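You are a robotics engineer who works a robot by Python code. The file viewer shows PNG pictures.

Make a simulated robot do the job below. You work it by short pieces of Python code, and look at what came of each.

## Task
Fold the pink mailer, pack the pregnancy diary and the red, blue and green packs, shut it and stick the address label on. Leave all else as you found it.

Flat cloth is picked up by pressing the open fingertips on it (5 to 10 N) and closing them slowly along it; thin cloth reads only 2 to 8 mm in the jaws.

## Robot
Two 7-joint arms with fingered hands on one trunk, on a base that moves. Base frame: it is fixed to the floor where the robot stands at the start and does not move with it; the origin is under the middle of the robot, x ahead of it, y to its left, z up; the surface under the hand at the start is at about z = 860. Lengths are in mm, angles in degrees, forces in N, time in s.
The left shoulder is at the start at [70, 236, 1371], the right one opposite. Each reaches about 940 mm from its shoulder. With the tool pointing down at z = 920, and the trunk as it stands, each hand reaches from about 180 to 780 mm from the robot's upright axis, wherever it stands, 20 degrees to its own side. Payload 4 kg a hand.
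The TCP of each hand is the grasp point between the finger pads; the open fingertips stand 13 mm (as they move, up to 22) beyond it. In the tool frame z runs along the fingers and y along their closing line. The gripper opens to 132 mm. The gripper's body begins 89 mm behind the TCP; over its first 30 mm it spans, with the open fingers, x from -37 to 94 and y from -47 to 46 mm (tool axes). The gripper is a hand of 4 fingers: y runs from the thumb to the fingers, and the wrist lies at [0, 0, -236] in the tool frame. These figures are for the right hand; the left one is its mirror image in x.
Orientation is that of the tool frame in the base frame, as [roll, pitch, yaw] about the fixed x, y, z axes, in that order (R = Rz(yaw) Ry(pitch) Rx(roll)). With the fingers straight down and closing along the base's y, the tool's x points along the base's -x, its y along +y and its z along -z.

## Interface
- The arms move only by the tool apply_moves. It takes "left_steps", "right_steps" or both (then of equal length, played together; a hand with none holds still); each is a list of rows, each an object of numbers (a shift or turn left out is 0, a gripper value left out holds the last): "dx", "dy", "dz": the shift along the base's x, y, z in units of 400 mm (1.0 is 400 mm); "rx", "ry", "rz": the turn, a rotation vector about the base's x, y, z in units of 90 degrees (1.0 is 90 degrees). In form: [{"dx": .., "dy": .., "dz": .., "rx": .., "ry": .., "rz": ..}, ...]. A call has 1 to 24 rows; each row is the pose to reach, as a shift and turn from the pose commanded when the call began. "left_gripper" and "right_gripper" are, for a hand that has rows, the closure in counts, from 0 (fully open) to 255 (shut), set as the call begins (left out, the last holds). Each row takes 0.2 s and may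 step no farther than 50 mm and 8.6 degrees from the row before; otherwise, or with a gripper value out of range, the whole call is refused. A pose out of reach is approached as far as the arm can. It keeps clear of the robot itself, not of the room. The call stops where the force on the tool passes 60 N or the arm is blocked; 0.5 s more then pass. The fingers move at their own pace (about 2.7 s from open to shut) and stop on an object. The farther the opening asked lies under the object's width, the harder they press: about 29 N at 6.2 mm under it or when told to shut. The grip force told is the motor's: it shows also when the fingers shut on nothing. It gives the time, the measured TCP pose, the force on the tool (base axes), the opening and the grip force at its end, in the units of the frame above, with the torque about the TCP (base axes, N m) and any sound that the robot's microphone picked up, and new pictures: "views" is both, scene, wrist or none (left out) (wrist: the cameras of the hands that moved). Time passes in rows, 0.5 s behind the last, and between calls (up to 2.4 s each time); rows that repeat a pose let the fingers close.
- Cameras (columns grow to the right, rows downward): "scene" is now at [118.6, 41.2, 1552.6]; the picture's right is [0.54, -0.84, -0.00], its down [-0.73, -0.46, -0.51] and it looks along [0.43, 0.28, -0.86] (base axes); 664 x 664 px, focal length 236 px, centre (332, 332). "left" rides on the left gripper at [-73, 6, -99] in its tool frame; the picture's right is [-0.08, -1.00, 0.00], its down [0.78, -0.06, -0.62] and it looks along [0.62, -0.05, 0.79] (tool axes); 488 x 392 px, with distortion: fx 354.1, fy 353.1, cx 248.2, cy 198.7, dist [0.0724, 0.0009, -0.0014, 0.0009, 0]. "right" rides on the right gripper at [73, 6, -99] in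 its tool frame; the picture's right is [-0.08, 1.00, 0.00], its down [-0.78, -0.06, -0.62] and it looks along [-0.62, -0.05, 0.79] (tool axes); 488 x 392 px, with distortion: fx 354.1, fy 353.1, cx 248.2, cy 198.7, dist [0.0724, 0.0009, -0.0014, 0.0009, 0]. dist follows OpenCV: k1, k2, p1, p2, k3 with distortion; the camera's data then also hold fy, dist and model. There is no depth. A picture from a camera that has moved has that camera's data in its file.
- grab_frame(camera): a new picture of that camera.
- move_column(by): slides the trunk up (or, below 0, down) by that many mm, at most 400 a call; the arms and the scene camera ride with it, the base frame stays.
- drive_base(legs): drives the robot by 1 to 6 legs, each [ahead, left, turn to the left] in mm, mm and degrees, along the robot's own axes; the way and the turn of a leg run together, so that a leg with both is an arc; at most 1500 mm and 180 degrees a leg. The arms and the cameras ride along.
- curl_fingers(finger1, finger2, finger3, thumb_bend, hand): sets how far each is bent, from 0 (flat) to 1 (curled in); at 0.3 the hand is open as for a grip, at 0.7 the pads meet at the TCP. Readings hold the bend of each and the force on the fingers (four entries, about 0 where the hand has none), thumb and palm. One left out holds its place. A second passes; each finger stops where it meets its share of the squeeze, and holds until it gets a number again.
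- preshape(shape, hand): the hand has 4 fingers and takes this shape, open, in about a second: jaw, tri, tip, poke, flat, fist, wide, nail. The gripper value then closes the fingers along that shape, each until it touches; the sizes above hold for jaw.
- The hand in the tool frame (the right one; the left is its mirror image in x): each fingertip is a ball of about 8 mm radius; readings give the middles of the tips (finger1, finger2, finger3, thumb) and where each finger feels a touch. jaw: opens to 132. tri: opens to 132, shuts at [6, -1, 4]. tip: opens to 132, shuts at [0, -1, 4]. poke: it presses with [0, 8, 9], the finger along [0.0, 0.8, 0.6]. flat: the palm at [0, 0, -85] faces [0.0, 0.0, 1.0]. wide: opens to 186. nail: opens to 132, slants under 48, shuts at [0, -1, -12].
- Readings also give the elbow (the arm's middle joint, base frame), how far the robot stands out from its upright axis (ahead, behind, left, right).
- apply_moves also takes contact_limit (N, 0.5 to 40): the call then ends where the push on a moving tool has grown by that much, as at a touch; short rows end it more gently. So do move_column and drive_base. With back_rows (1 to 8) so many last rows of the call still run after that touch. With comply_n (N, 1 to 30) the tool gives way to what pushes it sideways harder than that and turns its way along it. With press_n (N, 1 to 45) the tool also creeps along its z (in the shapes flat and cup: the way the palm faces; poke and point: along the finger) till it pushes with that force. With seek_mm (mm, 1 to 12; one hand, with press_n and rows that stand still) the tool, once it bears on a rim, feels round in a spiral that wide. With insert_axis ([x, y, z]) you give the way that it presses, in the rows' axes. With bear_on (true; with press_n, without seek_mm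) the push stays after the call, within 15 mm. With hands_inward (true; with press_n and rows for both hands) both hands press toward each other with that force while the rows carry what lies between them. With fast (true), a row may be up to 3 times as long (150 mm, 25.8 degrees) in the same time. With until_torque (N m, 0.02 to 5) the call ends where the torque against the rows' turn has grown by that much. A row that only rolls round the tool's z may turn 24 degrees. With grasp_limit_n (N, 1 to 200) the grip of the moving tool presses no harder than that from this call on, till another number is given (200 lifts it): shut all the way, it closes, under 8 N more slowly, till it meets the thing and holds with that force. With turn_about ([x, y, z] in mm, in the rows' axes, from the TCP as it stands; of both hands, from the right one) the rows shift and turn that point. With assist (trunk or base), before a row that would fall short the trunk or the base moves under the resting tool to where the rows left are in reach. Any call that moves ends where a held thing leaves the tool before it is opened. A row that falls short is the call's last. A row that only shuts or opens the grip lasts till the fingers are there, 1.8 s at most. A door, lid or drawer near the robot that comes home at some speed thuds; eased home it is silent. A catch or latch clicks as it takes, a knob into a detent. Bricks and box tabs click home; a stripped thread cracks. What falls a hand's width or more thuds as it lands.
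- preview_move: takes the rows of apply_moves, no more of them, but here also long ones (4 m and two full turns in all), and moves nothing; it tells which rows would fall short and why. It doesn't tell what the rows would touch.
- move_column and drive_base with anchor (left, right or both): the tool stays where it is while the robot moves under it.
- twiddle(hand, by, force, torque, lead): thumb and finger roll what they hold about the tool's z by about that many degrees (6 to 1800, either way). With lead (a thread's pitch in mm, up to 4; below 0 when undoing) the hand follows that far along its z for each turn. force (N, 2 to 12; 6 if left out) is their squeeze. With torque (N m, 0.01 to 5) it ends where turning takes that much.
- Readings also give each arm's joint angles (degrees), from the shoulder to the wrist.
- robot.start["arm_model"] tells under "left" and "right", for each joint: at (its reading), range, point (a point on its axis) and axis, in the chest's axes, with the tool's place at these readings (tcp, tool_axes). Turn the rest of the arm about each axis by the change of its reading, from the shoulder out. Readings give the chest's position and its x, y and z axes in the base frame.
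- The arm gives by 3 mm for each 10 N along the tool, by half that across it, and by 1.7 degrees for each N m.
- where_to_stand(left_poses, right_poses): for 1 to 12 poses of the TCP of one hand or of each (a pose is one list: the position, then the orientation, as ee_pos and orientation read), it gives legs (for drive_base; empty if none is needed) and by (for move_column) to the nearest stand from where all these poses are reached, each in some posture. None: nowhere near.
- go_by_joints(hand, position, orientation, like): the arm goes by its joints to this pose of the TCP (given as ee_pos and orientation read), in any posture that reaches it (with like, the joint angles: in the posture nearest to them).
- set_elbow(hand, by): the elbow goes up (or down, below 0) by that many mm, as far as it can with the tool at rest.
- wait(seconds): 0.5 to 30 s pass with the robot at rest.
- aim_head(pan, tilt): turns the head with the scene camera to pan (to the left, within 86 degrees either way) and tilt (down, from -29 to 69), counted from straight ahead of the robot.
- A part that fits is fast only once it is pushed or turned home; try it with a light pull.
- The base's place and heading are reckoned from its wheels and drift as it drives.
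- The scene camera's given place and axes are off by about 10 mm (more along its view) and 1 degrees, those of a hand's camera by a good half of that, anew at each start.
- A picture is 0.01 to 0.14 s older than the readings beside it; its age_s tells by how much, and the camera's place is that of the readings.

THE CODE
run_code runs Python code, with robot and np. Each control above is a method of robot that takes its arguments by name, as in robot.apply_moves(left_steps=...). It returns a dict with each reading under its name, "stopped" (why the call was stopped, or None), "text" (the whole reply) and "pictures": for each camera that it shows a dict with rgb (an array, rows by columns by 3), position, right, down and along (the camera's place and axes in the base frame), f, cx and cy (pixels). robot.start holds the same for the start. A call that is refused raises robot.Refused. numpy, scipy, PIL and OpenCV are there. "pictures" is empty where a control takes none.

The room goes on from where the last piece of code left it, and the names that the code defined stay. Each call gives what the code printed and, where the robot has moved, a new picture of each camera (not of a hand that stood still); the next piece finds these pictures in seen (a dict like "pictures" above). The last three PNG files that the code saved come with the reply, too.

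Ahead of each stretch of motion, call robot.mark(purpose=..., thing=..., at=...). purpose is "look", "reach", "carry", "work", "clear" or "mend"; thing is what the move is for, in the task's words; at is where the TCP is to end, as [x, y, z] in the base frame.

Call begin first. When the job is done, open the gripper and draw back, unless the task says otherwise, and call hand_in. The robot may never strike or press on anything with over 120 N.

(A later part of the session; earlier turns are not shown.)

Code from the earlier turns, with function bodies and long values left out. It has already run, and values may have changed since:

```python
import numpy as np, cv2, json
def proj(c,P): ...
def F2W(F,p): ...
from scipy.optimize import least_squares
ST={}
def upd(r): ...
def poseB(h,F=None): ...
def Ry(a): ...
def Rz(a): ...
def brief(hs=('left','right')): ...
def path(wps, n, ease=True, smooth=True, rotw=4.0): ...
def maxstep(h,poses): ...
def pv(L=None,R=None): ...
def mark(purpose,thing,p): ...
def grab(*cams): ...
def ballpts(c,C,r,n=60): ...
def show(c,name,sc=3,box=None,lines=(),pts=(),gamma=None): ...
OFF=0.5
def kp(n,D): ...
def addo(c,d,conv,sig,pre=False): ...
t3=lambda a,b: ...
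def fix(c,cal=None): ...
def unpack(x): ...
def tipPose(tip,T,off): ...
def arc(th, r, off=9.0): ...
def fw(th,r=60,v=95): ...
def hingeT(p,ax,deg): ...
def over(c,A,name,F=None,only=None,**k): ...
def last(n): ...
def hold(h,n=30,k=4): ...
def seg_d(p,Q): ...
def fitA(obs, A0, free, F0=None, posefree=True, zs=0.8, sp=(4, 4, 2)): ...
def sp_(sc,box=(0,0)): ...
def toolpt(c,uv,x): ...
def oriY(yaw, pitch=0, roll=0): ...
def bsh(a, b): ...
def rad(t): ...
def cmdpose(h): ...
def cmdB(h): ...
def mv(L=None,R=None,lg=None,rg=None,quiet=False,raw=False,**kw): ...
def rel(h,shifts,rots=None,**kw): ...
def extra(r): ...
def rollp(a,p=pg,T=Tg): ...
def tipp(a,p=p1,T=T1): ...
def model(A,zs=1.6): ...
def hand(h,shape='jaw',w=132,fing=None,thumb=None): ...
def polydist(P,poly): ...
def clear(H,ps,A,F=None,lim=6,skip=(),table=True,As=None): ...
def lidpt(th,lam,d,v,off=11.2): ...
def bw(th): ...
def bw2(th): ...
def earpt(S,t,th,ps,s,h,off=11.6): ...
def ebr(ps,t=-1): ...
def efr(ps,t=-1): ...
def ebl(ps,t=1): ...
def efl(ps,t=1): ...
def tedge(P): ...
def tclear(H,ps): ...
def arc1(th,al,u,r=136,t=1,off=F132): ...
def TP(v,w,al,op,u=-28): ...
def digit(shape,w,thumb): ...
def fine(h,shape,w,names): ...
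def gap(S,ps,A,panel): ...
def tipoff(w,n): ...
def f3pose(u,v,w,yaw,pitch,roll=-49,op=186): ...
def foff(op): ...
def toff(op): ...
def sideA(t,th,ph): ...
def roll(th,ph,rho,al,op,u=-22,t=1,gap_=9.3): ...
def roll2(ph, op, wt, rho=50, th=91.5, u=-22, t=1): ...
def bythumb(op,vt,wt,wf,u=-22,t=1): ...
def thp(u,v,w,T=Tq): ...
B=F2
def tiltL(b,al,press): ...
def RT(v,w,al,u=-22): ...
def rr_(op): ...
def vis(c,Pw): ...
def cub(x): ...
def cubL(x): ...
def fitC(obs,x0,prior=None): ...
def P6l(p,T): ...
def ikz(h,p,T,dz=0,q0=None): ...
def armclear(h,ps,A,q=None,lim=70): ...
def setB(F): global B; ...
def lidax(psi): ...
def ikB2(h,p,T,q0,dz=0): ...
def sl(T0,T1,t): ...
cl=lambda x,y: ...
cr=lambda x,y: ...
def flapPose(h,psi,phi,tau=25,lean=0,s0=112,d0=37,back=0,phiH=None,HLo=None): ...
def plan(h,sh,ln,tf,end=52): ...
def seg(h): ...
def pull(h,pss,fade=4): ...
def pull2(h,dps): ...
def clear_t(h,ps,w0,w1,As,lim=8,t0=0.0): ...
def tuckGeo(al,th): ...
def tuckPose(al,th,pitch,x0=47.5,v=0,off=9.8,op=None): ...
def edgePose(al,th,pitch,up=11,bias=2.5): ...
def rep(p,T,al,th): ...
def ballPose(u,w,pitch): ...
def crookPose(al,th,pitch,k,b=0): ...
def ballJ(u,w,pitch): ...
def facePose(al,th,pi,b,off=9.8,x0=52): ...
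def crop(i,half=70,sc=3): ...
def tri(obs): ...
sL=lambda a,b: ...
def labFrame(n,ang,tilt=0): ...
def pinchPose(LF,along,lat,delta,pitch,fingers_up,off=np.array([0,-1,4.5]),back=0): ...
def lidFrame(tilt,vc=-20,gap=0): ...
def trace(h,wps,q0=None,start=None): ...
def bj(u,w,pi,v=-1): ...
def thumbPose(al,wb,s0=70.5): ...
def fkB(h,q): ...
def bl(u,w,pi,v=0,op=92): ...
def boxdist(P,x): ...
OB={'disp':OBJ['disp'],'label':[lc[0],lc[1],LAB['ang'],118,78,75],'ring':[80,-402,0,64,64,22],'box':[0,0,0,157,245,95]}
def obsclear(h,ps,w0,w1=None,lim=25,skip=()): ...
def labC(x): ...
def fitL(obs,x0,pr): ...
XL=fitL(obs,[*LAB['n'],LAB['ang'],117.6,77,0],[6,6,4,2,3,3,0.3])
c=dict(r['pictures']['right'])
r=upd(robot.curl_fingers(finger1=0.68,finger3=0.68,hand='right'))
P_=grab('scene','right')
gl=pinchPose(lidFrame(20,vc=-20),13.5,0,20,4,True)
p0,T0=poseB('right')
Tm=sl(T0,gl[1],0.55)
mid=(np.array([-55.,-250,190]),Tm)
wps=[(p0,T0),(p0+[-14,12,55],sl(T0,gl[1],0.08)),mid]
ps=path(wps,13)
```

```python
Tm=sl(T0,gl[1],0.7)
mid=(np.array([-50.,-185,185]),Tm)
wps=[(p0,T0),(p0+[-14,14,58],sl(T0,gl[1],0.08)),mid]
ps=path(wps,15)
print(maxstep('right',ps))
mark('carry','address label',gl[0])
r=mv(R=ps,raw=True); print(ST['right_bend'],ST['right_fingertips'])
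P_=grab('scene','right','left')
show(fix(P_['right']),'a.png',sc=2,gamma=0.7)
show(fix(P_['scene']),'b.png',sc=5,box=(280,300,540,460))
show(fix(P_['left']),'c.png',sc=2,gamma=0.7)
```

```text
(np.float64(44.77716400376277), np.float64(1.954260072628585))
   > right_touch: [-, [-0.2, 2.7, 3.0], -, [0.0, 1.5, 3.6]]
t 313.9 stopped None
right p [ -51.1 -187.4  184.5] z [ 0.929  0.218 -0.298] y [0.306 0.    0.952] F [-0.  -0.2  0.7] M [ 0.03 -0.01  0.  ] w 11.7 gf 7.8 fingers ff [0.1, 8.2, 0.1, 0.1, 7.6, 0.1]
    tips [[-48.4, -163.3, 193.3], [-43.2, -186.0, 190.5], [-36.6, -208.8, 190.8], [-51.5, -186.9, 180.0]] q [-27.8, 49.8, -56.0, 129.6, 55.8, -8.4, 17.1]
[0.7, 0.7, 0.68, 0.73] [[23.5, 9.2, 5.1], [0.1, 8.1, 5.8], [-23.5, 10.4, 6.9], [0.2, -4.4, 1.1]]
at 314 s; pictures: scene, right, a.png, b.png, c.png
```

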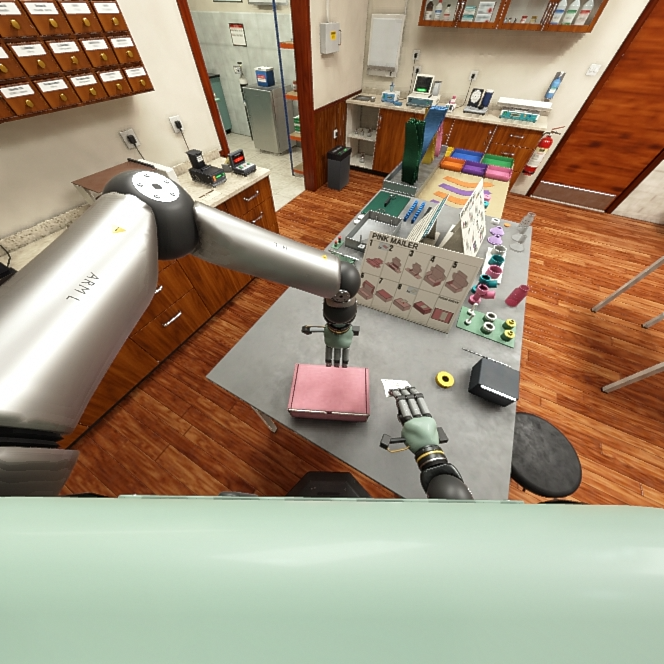

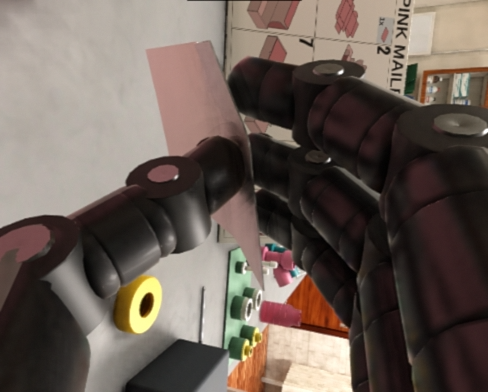

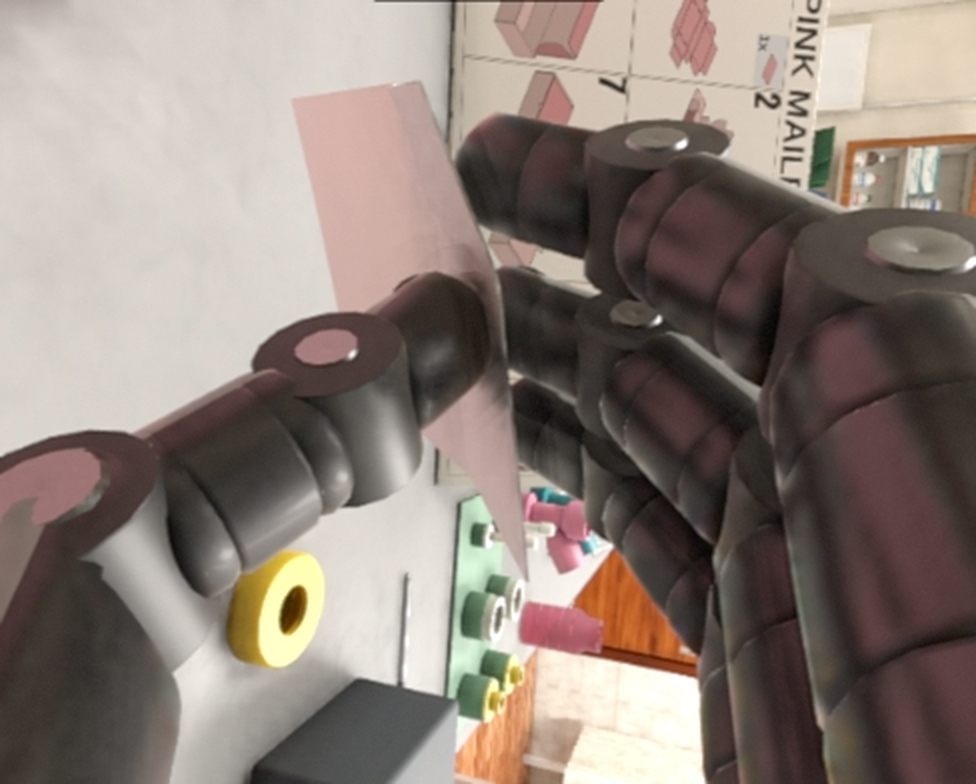

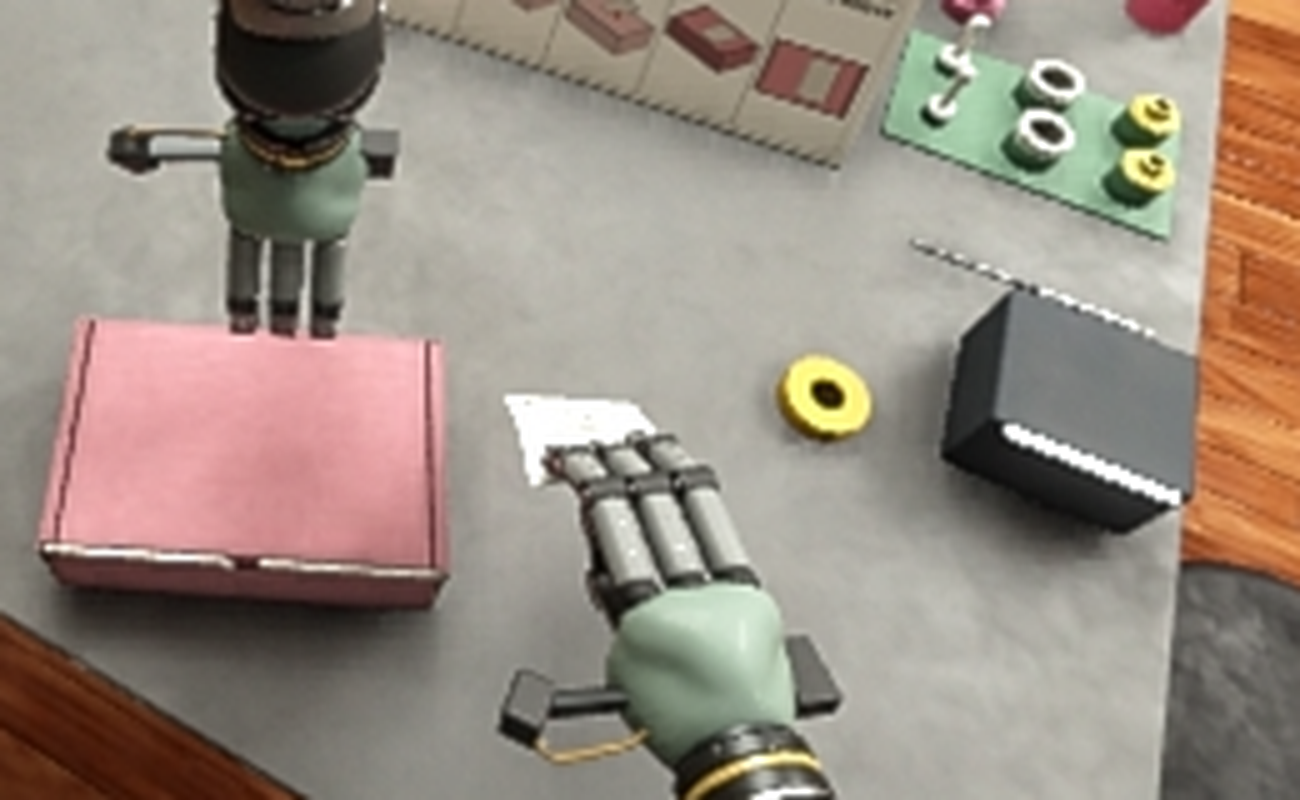

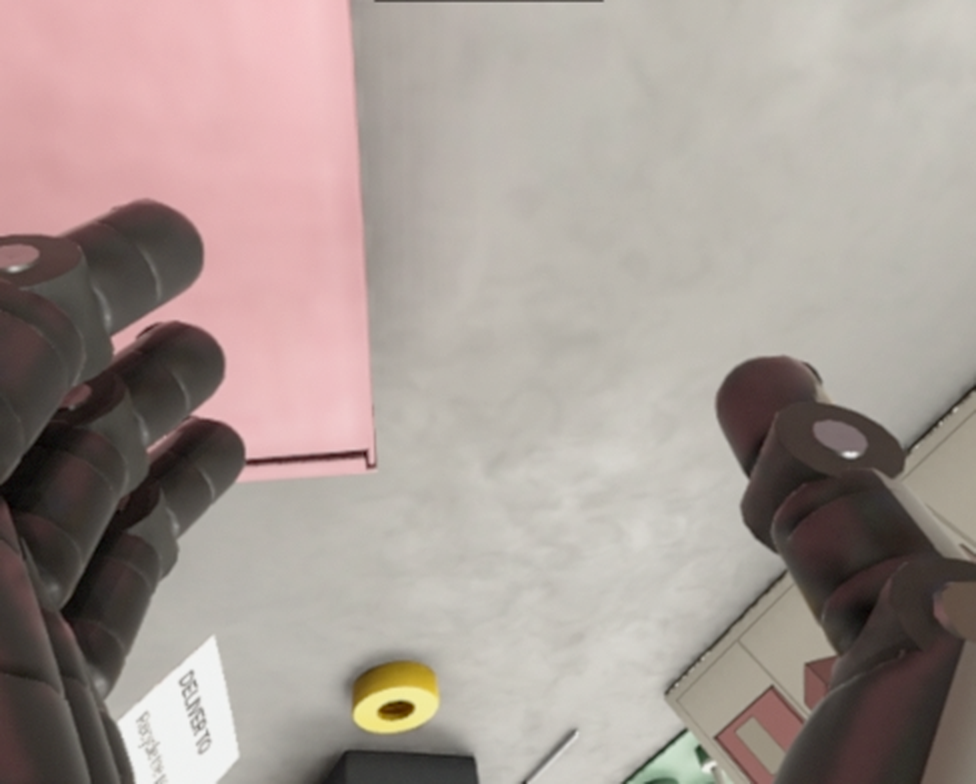

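```python
def tri(obs):
    def rs(x): return np.concatenate([(1. if c['name']=='scene' else .7)*(proj(fix(c),F2W(B,x))+OFF-np.array(uv)) for c,uv in obs])
    so=least_squares(rs,np.array([0,-180,130.])); return so.x,so.fun.round(1)
print(OFF)
S,Rc,Lc=P_['scene'],P_['right'],P_['left']
sp=lambda x,y:(280+x/5,300+y/5)
FL=tri([(Rc,(293/2,99/2)),(Lc,(214/2,636/2)),(S,sp(503,395))]); print(FL)
FR=tri([(Lc,(238/2,757/2)),(S,sp(640,403))]); print(FR)
NL=tri([(Rc,(420/2,82/2)),(S,sp(530,485))]); print(NL)
print(np.linalg.norm(FL[0]-FR[0]),np.linalg.norm(FL[0]-NL[0]))
p,T=poseB('right')
for X in (FL,FR,NL): print((T.T@(X[0]-p)).round(1))
show(fix(S),'b.png',sc=14,box=(370,368,430,412))
show(fix(Lc),'c.png',sc=8,box=(40,300,140,392))
```

```text
0.5
(array([  23.90097622, -155.21911786,  114.85151491]), array([-0.3, -0.3,  0.4,  0.5,  0.7,  0.3]))
(array([  20.97881323, -233.79174543,  116.55390891]), array([ 0.3,  0.2, -0.5,  1. ]))
(array([ -58.96849321, -150.44838533,  187.6135903 ]), array([-0. , -0. ,  0.3, -0. ]))
78.64537484449785 110.38309865195659
[ 11.2 -43.4  97.5]
[-64.8 -42.7  77.1]
[37.9  0.6 -0.2]
at 314 s; pictures: b.png, c.png
```

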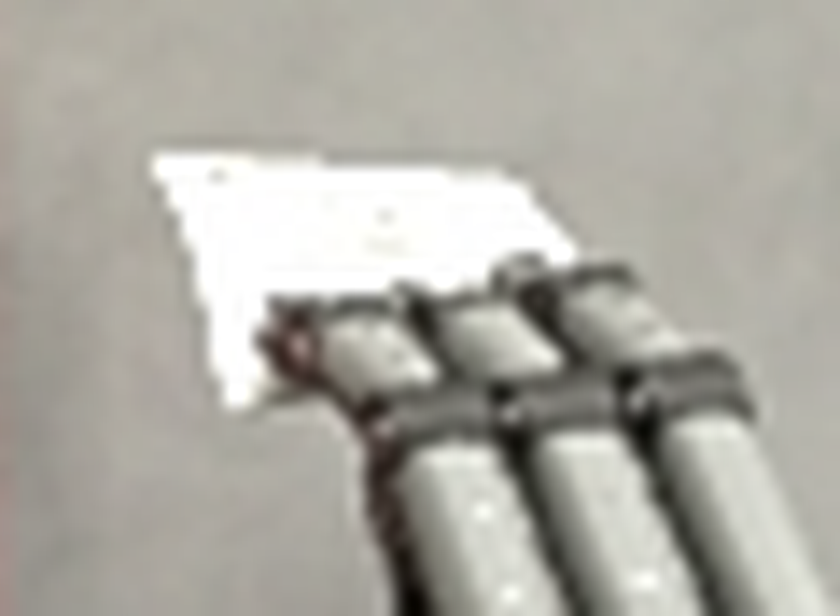

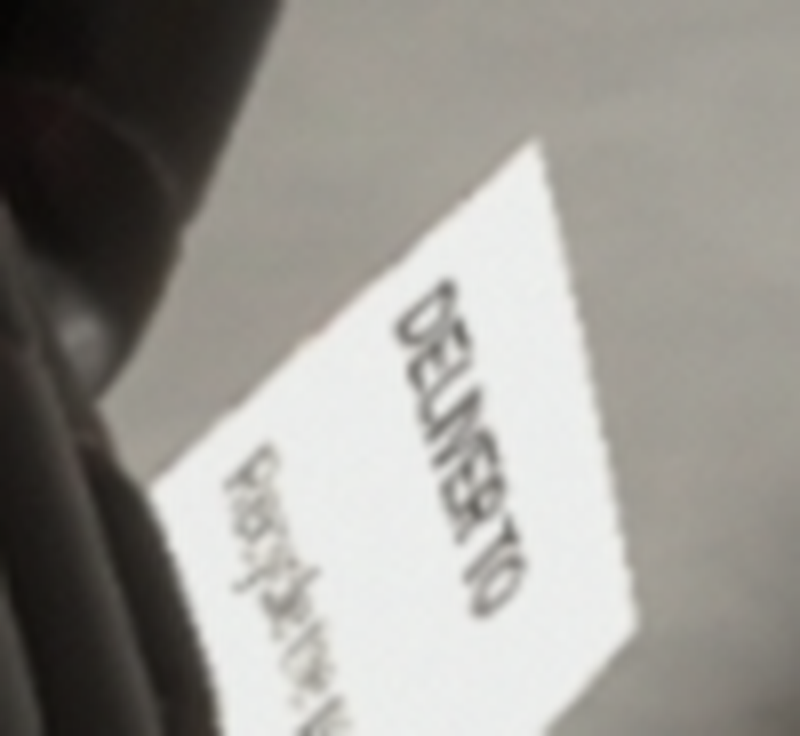

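```python
p0,T0=poseB('right')
VC=-20.
far=(FL[0]+FR[0])/2
Th=Rz(2.7)@T0; d=Rz(2.7)@(p0-far); print(d.round(1))
FAR=np.array([57.5,VC,78.6])
hov=(FAR+d+[0,0,9],Th)
def arcp(sl_deg,rad,dp):
    return (FAR+np.array([-rad*np.cos(np.radians(sl_deg)),d[1],rad*np.sin(np.radians(sl_deg))]),Ry(dp)@Th)
def hh(pr,pl,wr=2,wl=92):
    Sr,Nr=hand('right','jaw',wr); Sl,Nl=hand('left','jaw',wl)
    A_=pr[0]+Sr[:,:3]@pr[1].T; B_=pl[0]+Sl[:,:3]@pl[1].T
    D=np.linalg.norm(A_[:,None]-B_[None],axis=2)-Sr[:,3][:,None]-Sl[:,3][None]
    i,j=np.unravel_index(D.argmin(),D.shape); return round(D.min()),Nr[i],Nl[j]
def boxclr(h,ps,w):
    S_,N_=hand(h,'jaw',w)
    for p,T in ps:
        P=p+S_[:,:3]@T.T; dd=boxdist(P,OB['box'])-S_[:,3]; k=dd.argmin(); print(p.round(1),N_[k],dd[k].round(1))
print(OB['box'])
print(hov[0],hh(hov,poseB('left')))
for a,dp in((30,0),(26,0),(24,0),(24,4),(22,4),(20,8)):
    q=arcp(a,99.5,dp); print(a,dp,hh(q,bl(45,87,10,VC))); boxclr('right',[q],0); boxclr('right',[q],14)
ps=path([(p0,T0),((p0+hov[0])/2+[0,25,6],sl(T0,Th,0.6)),hov],8); print(maxstep('right',ps)); pv(R=ps+[arcp(24,99.5,4)])
print([ (p.round().tolist()) for p,T in ps])
```

```text
[-73.8   3.7  68.8]
[0, 0, 0, 157, 245, 95]
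[-16.28057003 -16.33527168 156.39728809] (23, np.str_('f3tip'), np.str_('f3m'))
30 0 (31, np.str_('f3tip'), np.str_('f3p'))
[-28.7 -16.3 128.4] thp -6.4
[-28.7 -16.3 128.4] thp -7.9
26 0 (35, np.str_('f3tip'), np.str_('f3p'))
[-31.9 -16.3 122.2] thm -10.2
[-31.9 -16.3 122.2] thm -13.0
24 0 (37, np.str_('f3tip'), np.str_('f3m'))
[-33.4 -16.3 119.1] thm -13.4
[-33.4 -16.3 119.1] thm -14.4
24 4 (37, np.str_('f3tip'), np.str_('f3m'))
[-33.4 -16.3 119.1] thm -10.3
[-33.4 -16.3 119.1] thm -11.8
22 4 (38, np.str_('f3tip'), np.str_('f3m'))
[-34.8 -16.3 115.9] thm -11.7
[-34.8 -16.3 115.9] thm -15.0
20 8 (40, np.str_('f3tip'), np.str_('f3m'))
[-36.  -16.3 112.6] thm -12.4
[-36.  -16.3 112.6] thm -14.8
(np.float64(28.70831076337757), np.float64(0.4668460064445259))
every row is in reach
right fingertips at the last pose, as now bent (base frame): [[251.0, 332.0, 990.0], [270.0, 319.0, 986.0], [289.0, 306.0, 986.0], [264.0, 312.0, 977.0]]
[[-50.0, -179.0, 184.0], [-48.0, -155.0, 184.0], [-43.0, -127.0, 182.0], [-38.0, -99.0, 179.0], [-33.0, -72.0, 176.0], [-26.0, -45.0, 168.0], [-19.0, -24.0, 160.0], [-16.0, -16.0, 156.0]]
at 314 s; pictures: scene
```

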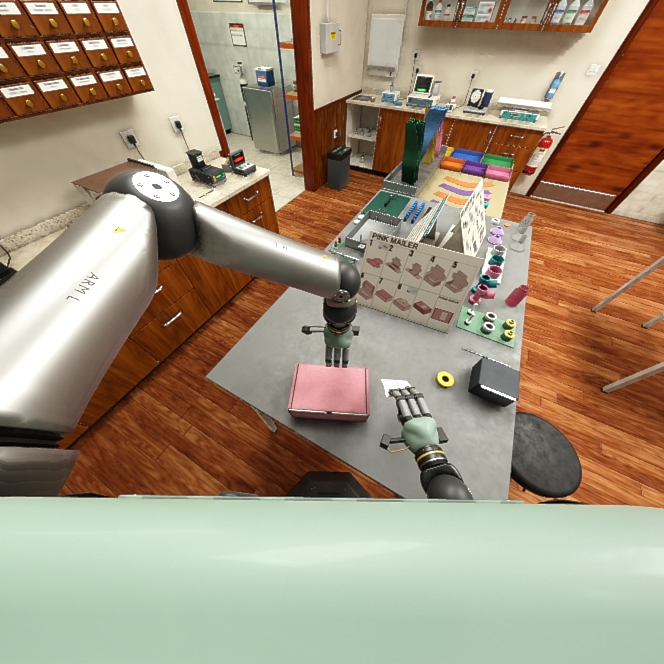

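```python
OB['box']=[1.5,0,0,151,222,78.6]
for a,dp in((30,0),(28,0),(26,4),(24,4),(24,8),(22,8),(22,12),(20,12),(18,18)):
    q=arcp(a,99.5,dp); print(a,dp,hh(q,bl(45,87,10,VC))); boxclr('right',[q],0); boxclr('right',[q],14)
lid=np.array([[-74,111,78.4],[77,111,78.4],[77,-111,78.4],[-74,-111,78.4],[-74,111,78.4]])
tg=np.array([[-55,VC+39,78.6],[57.5,VC+39,78.6],[57.5,VC-39,78.6],[-55,VC-39,78.6],[-55,VC+39,78.6]])
show(fix(S),'b.png',sc=10,box=(280,355,380,430),lines=[F2W(B,lid),F2W(B,tg)])
show(fix(Lc),'c.png',sc=2,lines=[F2W(B,lid),F2W(B,tg)])
```

```text
30 0 (31, np.str_('f3tip'), np.str_('f3p'))
[-28.7 -16.3 128.4] thp 10.6
[-28.7 -16.3 128.4] thp 9.0
28 0 (33, np.str_('f3tip'), np.str_('f3p'))
[-30.4 -16.3 125.3] thp 8.1
[-30.4 -16.3 125.3] thm 6.5
26 4 (35, np.str_('f3tip'), np.str_('f3p'))
[-31.9 -16.3 122.2] thm 9.4
[-31.9 -16.3 122.2] thm 7.1
24 4 (37, np.str_('f3tip'), np.str_('f3m'))
[-33.4 -16.3 119.1] thm 6.5
[-33.4 -16.3 119.1] thm 4.5
24 8 (36, np.str_('f3tip'), np.str_('f3m'))
[-33.4 -16.3 119.1] thm 9.9
[-33.4 -16.3 119.1] thm 7.4
22 8 (38, np.str_('f3tip'), np.str_('f3m'))
[-34.8 -16.3 115.9] thm 7.3
[-34.8 -16.3 115.9] thm 4.2
22 12 (38, np.str_('f3tip'), np.str_('f3m'))
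[-34.8 -16.3 115.9] thm 10.0
[-34.8 -16.3 115.9] thm 7.1
20 12 (40, np.str_('f3tip'), np.str_('f3m'))
[-36.  -16.3 112.6] thm 6.8
[-36.  -16.3 112.6] thm 3.9
18 18 (41, np.str_('f3d'), np.str_('f3m'))
[-37.1 -16.3 109.3] thm 7.3
[-37.1 -16.3 109.3] thm 3.6
at 314 s; pictures: b.png, c.png
```

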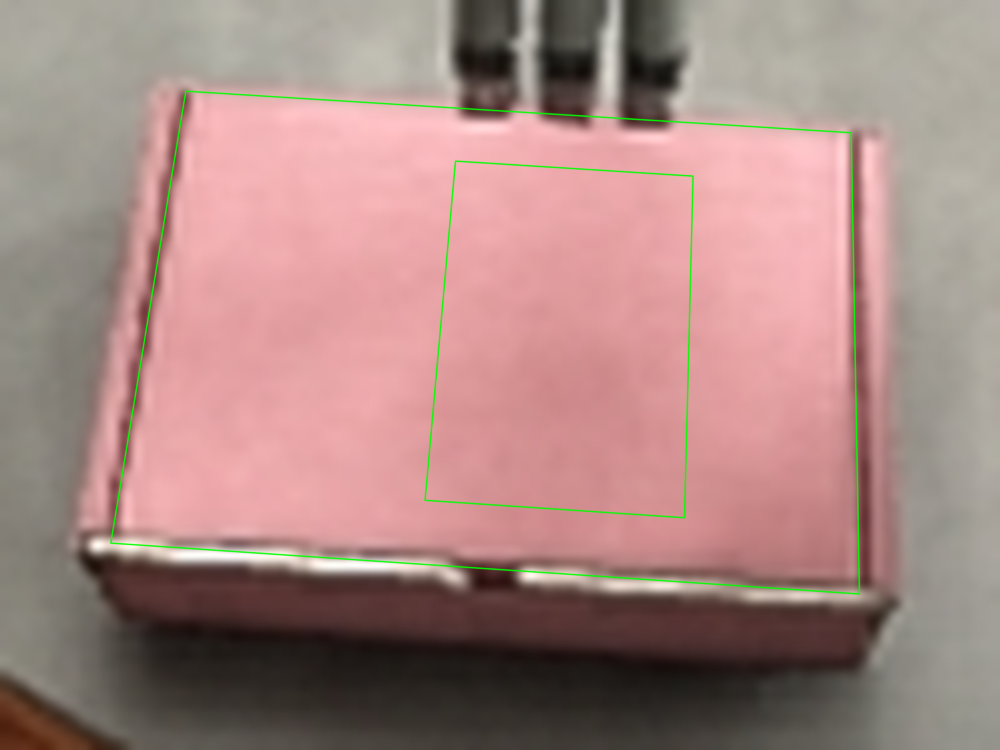

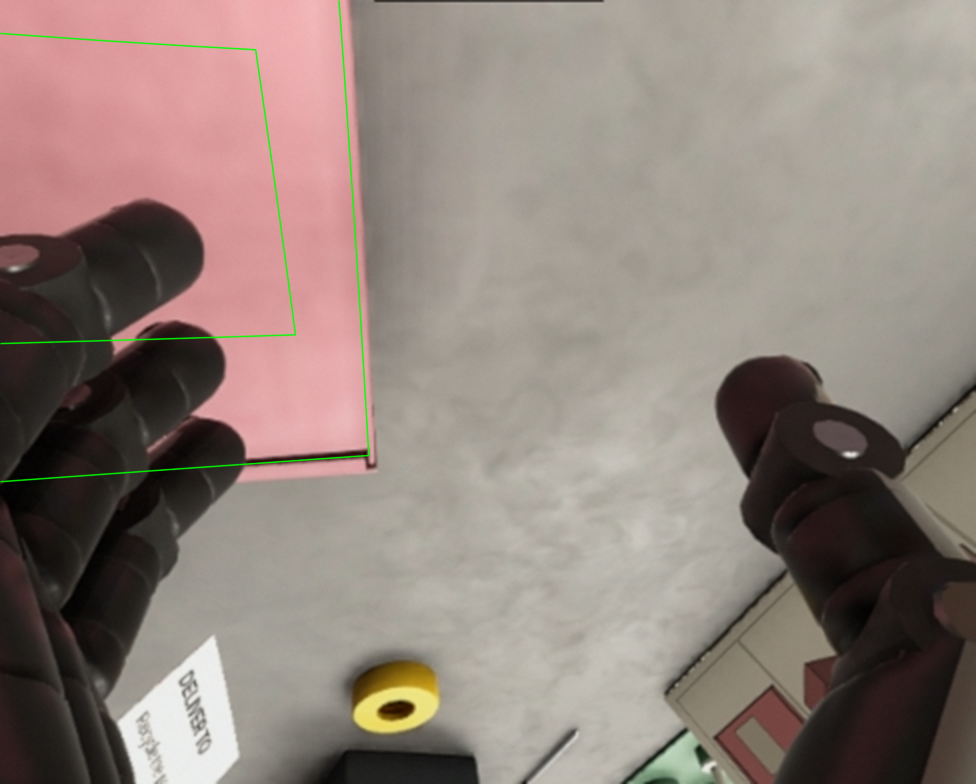

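```python
mark('carry','address label',arcp(25,99.5,4)[0])
r=mv(R=ps,raw=True)
P_=grab('scene','right','left'); S,Rc,Lc=P_['scene'],P_['right'],P_['left']
LL=[F2W(B,lid),F2W(B,tg)]
show(fix(Rc),'a.png',sc=2,gamma=0.8,lines=LL)
show(fix(S),'b.png',sc=10,box=(280,355,380,430),lines=LL)
show(fix(Lc),'c.png',sc=2,lines=LL)
```

```text
> right_touch: [-, [0.7, 4.1, 3.2], -, [-0.3, 1.9, 2.9]]
t 316.4 stopped None
right p [-15.3 -15.5 158.3] z [ 0.918  0.263 -0.297] y [0.304 0.013 0.953] F [-0.5  0.3  0.2] M [ 0.02  0.02 -0.01] w 11.7 gf 8.1 fingers ff [0.0, 8.1, 0.1, 0.0, 7.7, 0.0]
    tips [[-13.8, 8.6, 167.1], [-7.5, -13.8, 164.3], [0.2, -36.2, 164.6], [-15.6, -15.1, 153.8]] q [-16.2, 21.1, -61.9, 114.7, 51.6, -12.7, 2.0]
at 316 s; pictures: scene, right, a.png, b.png, c.png
```

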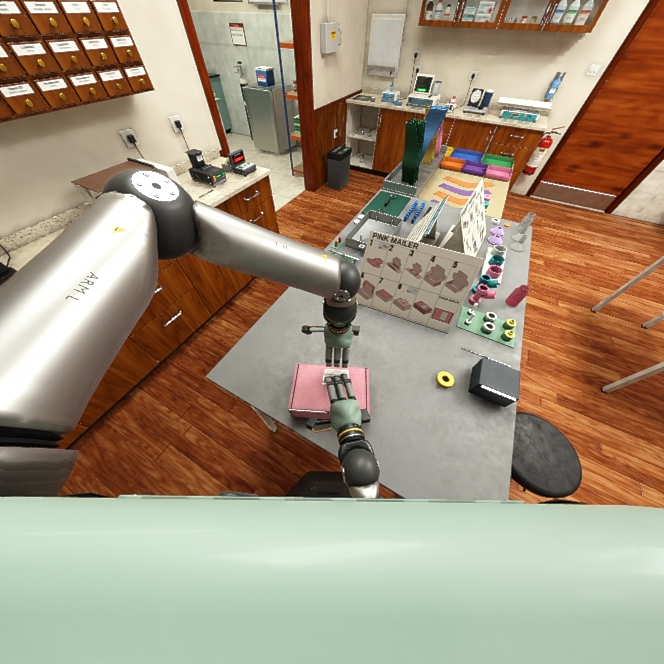

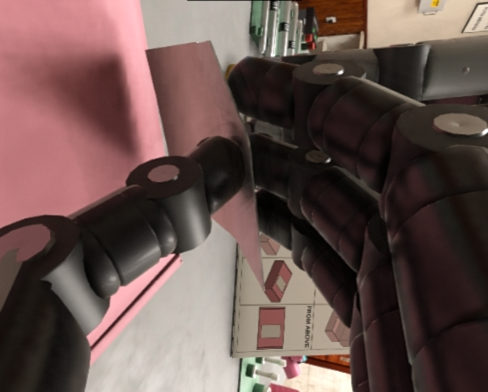

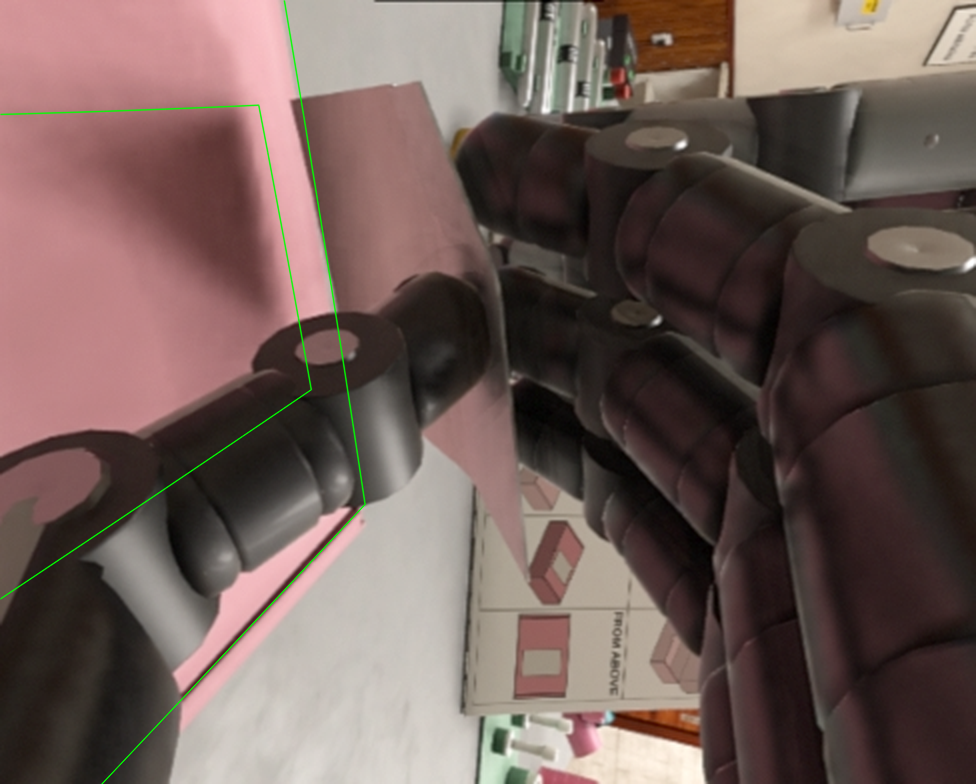

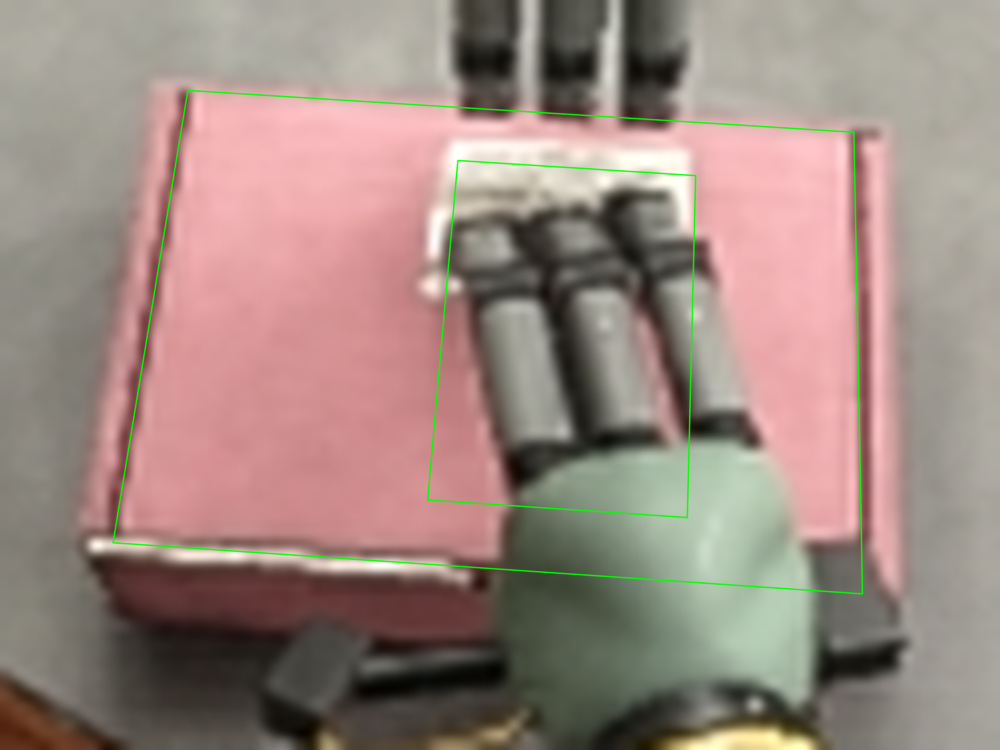

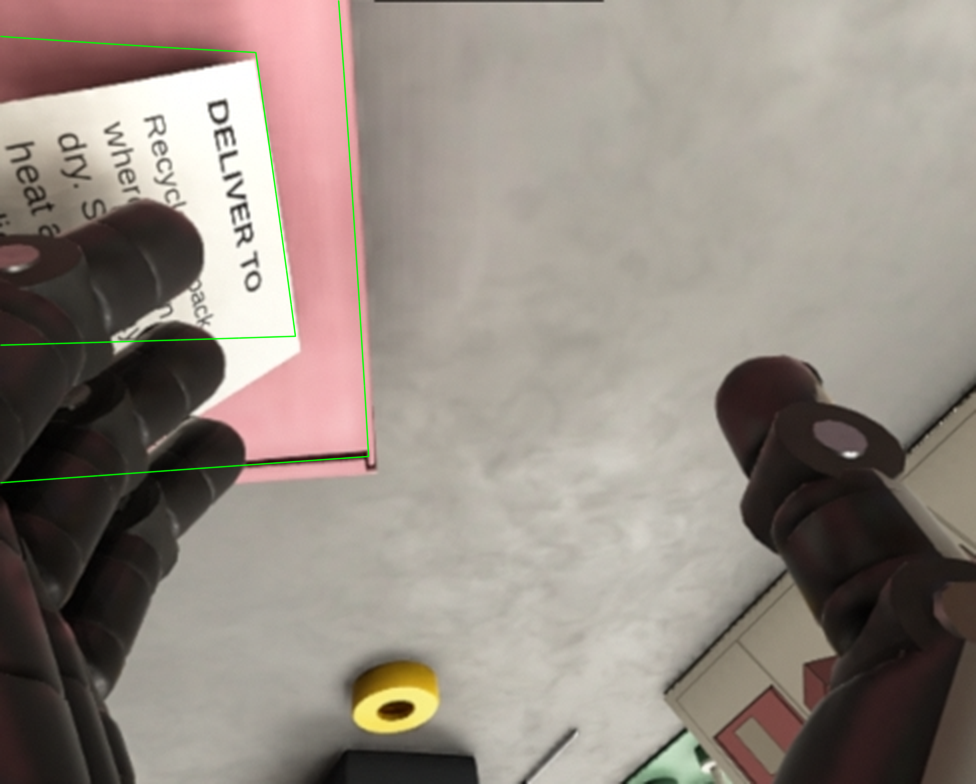

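```python
sp=lambda x,y:(280+x/10,355+y/10)
FL=tri([(Rc,(291/2,100/2)),(Lc,(254/2,59/2)),(S,sp(447,139))]); print(FL)
FR=tri([(Lc,(300/2,351/2)),(S,sp(692,151))]); print(FR)
NL=tri([(Rc,(420/2,82/2)),(S,sp(420,292))]); print(NL)
p0,T0=poseB('right'); far=(FL[0]+FR[0])/2; d=p0-far; print(far,d,np.hypot(d[0],d[2]))
e=FL[0]-FR[0]; print('edge yaw',-np.degrees(np.arctan2(e[0],e[1])),'roll',np.degrees(np.arctan2(e[2],e[1])))
e=FL[0]-NL[0]; print('side yaw',np.degrees(np.arctan2(e[1],e[0])),np.linalg.norm(e))
```

```text
(array([58.0640466 , 19.84898508, 88.03459898]), array([ 0.1, -0.2,  0.1,  0. ,  0.8,  0.6]))
(array([ 59.62925349, -56.60977025,  90.38003633]), array([ 0. ,  0. , -0.1,  0.2]))
(array([-24.20939302,  20.66839614, 160.92141424]), array([ 0. , -0. ,  0.4,  0. ]))
[ 58.84665005 -18.38039258  89.20731766] [-74.10179318   2.84710052  69.09268234] 101.31571697680113
edge yaw 1.1727528720234006 roll -1.7570457689596455
side yaw -0.5706245331001745 109.91850681282007
at 316 s; pictures: none, as the robot has not moved
```

```python
FAR=np.array([57.,-19.4,78.6]); Th=T0.copy()
land=(FAR+d,T0)
a1=arcp(34,101,2); a2=arcp(25,100.2,4)
psR=path([(p0,T0),land,a1,a2],8)
l0=poseB('left'); l1=bl(46,95.5,10,-19.4)
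psL=path([l0,l1],8)
for a,b in zip(psR,psL): print(a[0].round(1),b[0].round(1),hh(a,b))
boxclr('right',[a2],0)
mark('carry','address label',a2[0])
r=mv(L=psL,R=psR,raw=True)
P_=grab('scene','right','left'); S,Rc,Lc=P_['scene'],P_['right'],P_['left']
show(fix(Rc),'a.png',sc=2,gamma=0.8,lines=LL)
show(fix(S),'b.png',sc=10,box=(280,355,380,430),lines=LL)
show(fix(Lc),'c.png',sc=2,lines=LL)
```

```text
[-15.3 -15.8 156.3] [ 97.5 -16.8 163.4] (22, np.str_('f3tip'), np.str_('f3m'))
[-16.3 -16.4 150.6] [ 97.6 -17.2 155.9] (23, np.str_('f3tip'), np.str_('f3m'))
[-18.6 -16.6 144.7] [ 97.8 -17.6 146.9] (25, np.str_('f3tip'), np.str_('f3m'))
[-23.2 -16.6 139.4] [ 97.9 -18.  138. ] (29, np.str_('f3tip'), np.str_('f3m'))
[-27.4 -16.6 133.9] [ 98.1 -18.5 129. ] (33, np.str_('f3tip'), np.str_('f3m'))
[-30.7 -16.6 128. ] [ 98.2 -18.9 120. ] (36, np.str_('f3tip'), np.str_('f3m'))
[-33.1 -16.6 122.8] [ 98.4 -19.3 112.5] (38, np.str_('f3tip'), np.str_('f3m'))
[-33.8 -16.6 120.9] [ 98.4 -19.4 109.9] (39, np.str_('f3tip'), np.str_('f3m'))
[-33.8 -16.6 120.9] thm 8.3
   > right_touch: [-, [-0.3, 2.7, 3.5], -, [0.3, 2.9, 3.2]]
t 318.3 stopped None
left p [ 98.4 -19.9 111.4] z [ 0.177 -0.002 -0.984] y [-0.984  0.003 -0.177] F [ 0.3 -0.9 -0.3] M [0.01 0.   0.02] w 90.3 gf 0.1 jaw ff [0.1, 0.1, 0.0, 0.0, 0.1, 0.0]
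    tips [[46.3, 3.2, 96.9], [45.9, -19.5, 96.8], [45.9, -42.8, 96.3], [153.6, -20.5, 117.6]] q [90.7, -1.3, -125.6, 84.1, -53.2, -6.1, -7.0]
right p [-32.3 -12.7 120.2] z [ 0.895  0.264 -0.359] y [0.368 0.017 0.93 ] F [ 0.7 -0.7  0.4] M [-0.    0.01  0.  ] w 11.6 gf 7.5 fingers ff [0.0, 8.2, 0.0, 0.0, 7.5, 0.1]
    tips [[-30.3, 11.5, 128.9], [-24.2, -10.9, 125.7], [-16.4, -33.3, 125.5], [-33.0, -12.2, 115.7]] q [-17.7, 20.4, -61.8, 110.9, 50.6, -12.8, 5.1]
at 318 s; pictures: scene, right, left, a.png, b.png, c.png
```

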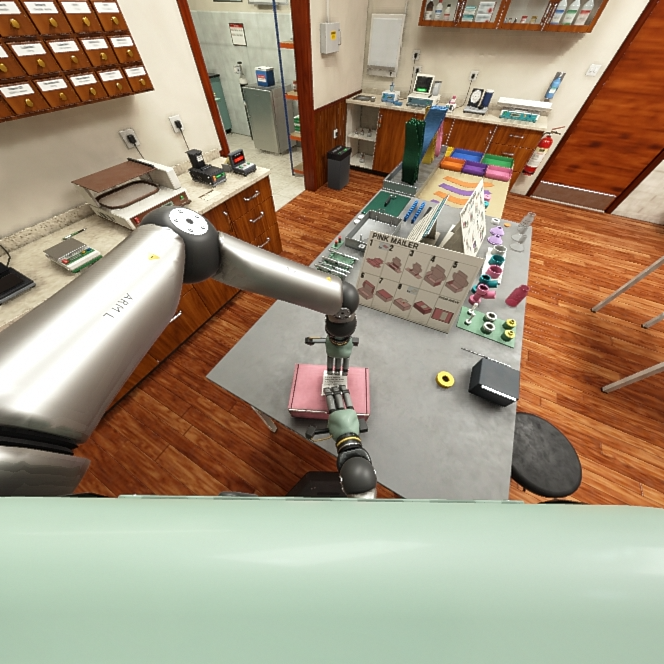

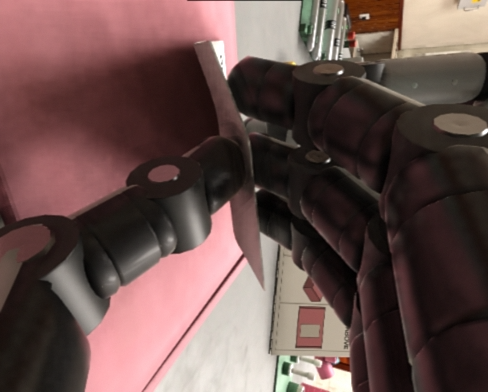

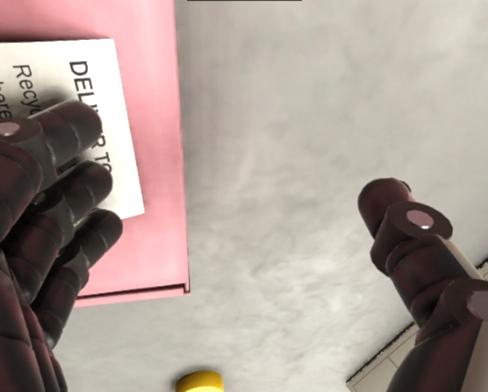

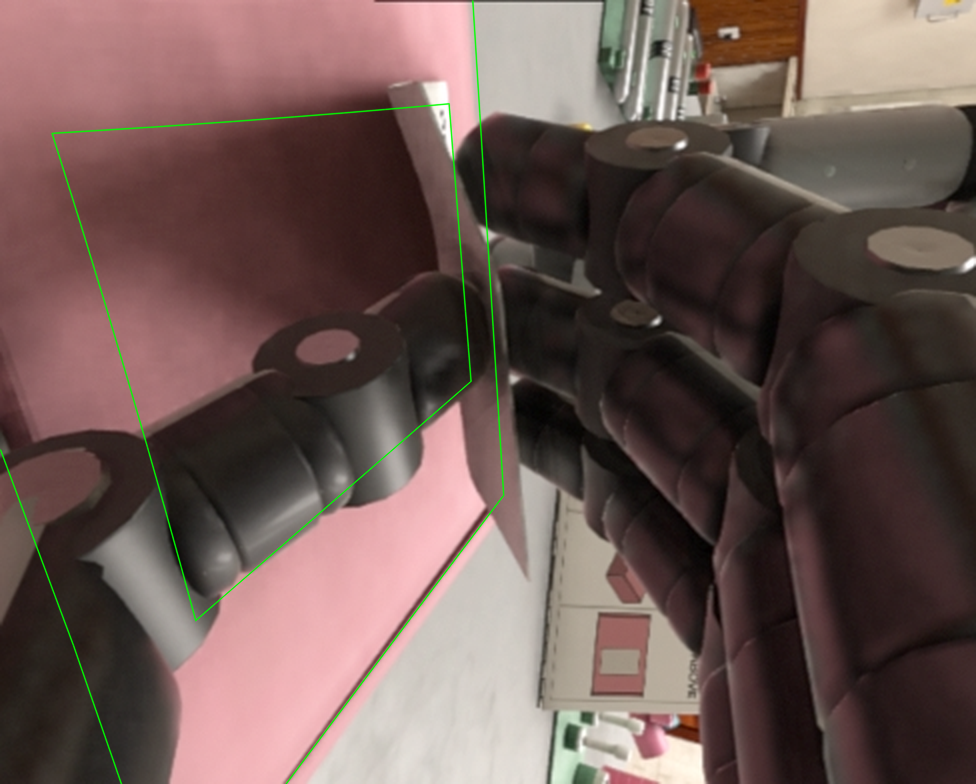

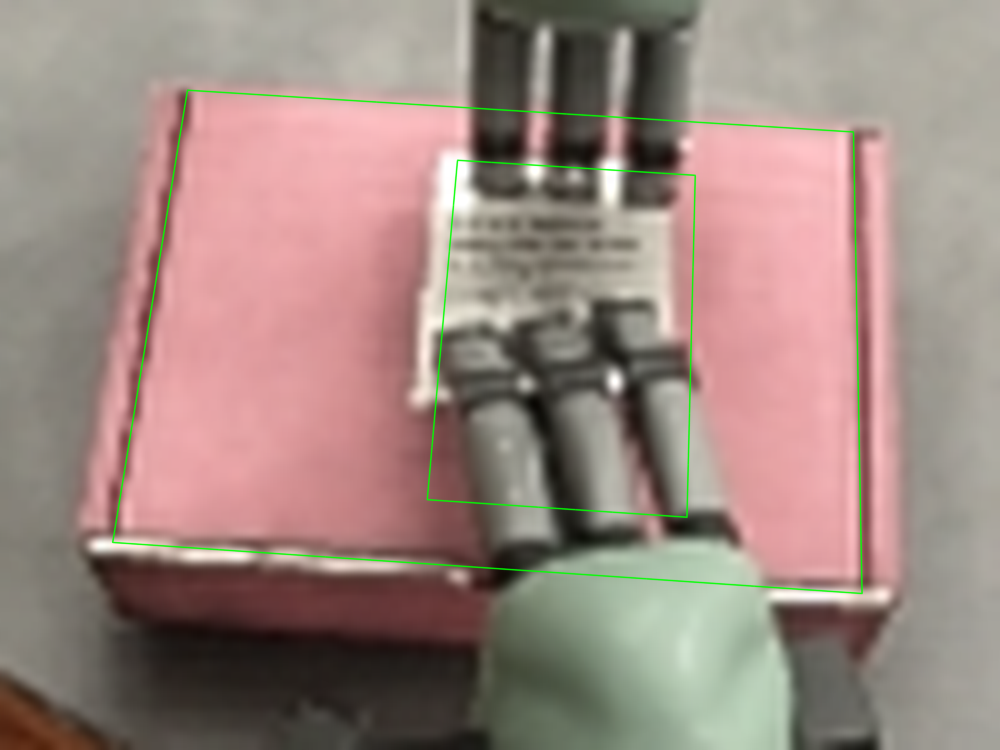

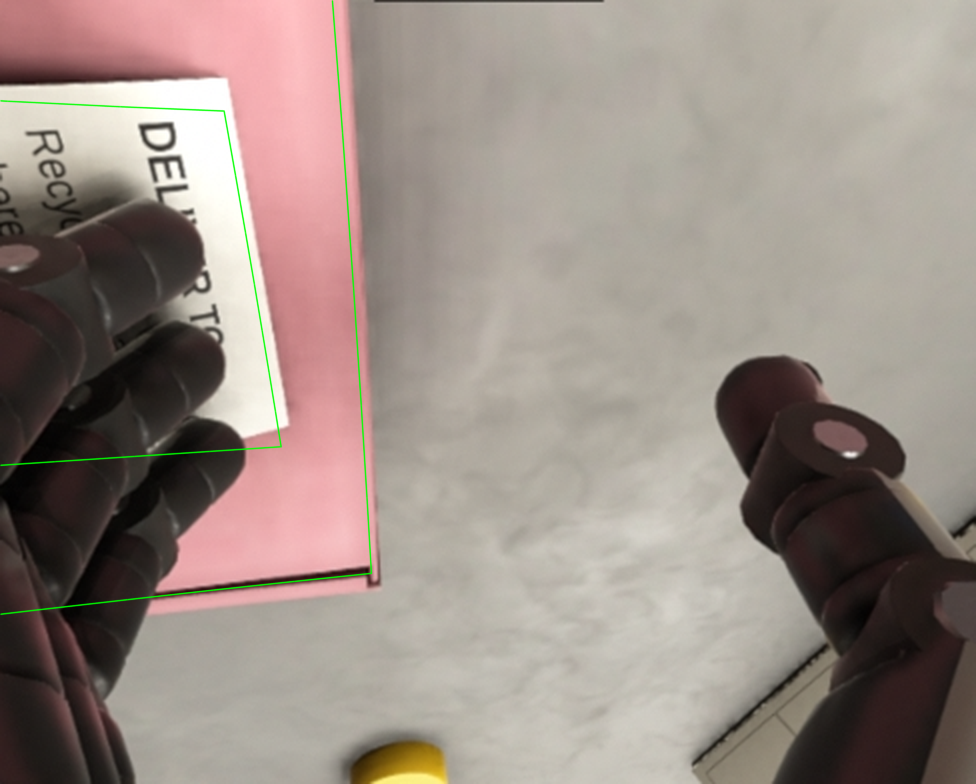

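```python
p0,T0=poseB('right'); l0=poseB('left')
pr=(p0+[-0.8,-4.5,0],T0)
psR=path([(p0,T0),pr],2,ease=False)
psL=[bl(47,w,10,-19.4) for w in(93.5,90.5,87.5,85,82.5,80.5)]
mark('work','address label',psL[-2][0])
r=mv(L=psL,R=psR,raw=True,contact_limit=5)
P_=grab('scene','right','left'); S,Rc,Lc=P_['scene'],P_['right'],P_['left']
show(fix(Rc),'a.png',sc=2,gamma=0.8,lines=LL)
show(fix(S),'b.png',sc=10,box=(280,355,380,430),lines=LL)
show(fix(Lc),'c.png',sc=2,lines=LL)
```

```text
> left_touch: [-, -, [17.8, 56.4, 14.3], -]
   > right_touch: [-, [-0.5, 3.1, 3.3], -, [-0.4, 3.0, 2.8]]
   > stopped in row 6 (left hand): the force on the tool changed by as much as was asked; the commanded pose now lies on the row's line, as far along as the tool got
t 320.0 stopped stopped in row 6 (left hand): the force on the tool changed by as much as was asked; the commanded pose now lies on the row's line, as far along as the tool got
left p [ 99.9 -20.2 100. ] z [ 0.169 -0.003 -0.986] y [-0.986 -0.004 -0.168] F [ 0.1 -0.4  1.3] M [-0.02  0.03  0.  ] w 91.9 gf 0.1 jaw ff [0.1, 0.1, 0.6, 0.0, 0.0, 0.0]
    tips [[47.5, 2.5, 85.9], [47.3, -20.2, 85.8], [47.5, -43.5, 85.4], [155.2, -20.4, 105.7]] q [87.6, -0.6, -123.7, 81.8, -54.6, -7.6, -9.3]
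right p [-34.4 -17.8 121.1] z [ 0.894  0.266 -0.36 ] y [0.37  0.013 0.929] F [-0.2 -0.7  0.2] M [0.01 0.   0.01] w 11.6 gf 7.8 fingers ff [0.0, 8.2, 0.0, 0.0, 8.0, 0.0]
    tips [[-32.3, 6.3, 129.9], [-26.2, -16.1, 126.5], [-18.4, -38.5, 126.2], [-35.0, -17.4, 116.6]] q [-17.4, 21.6, -62.4, 111.1, 51.1, -12.8, 6.0]
at 320 s; pictures: scene, right, left, a.png, b.png, c.png
```

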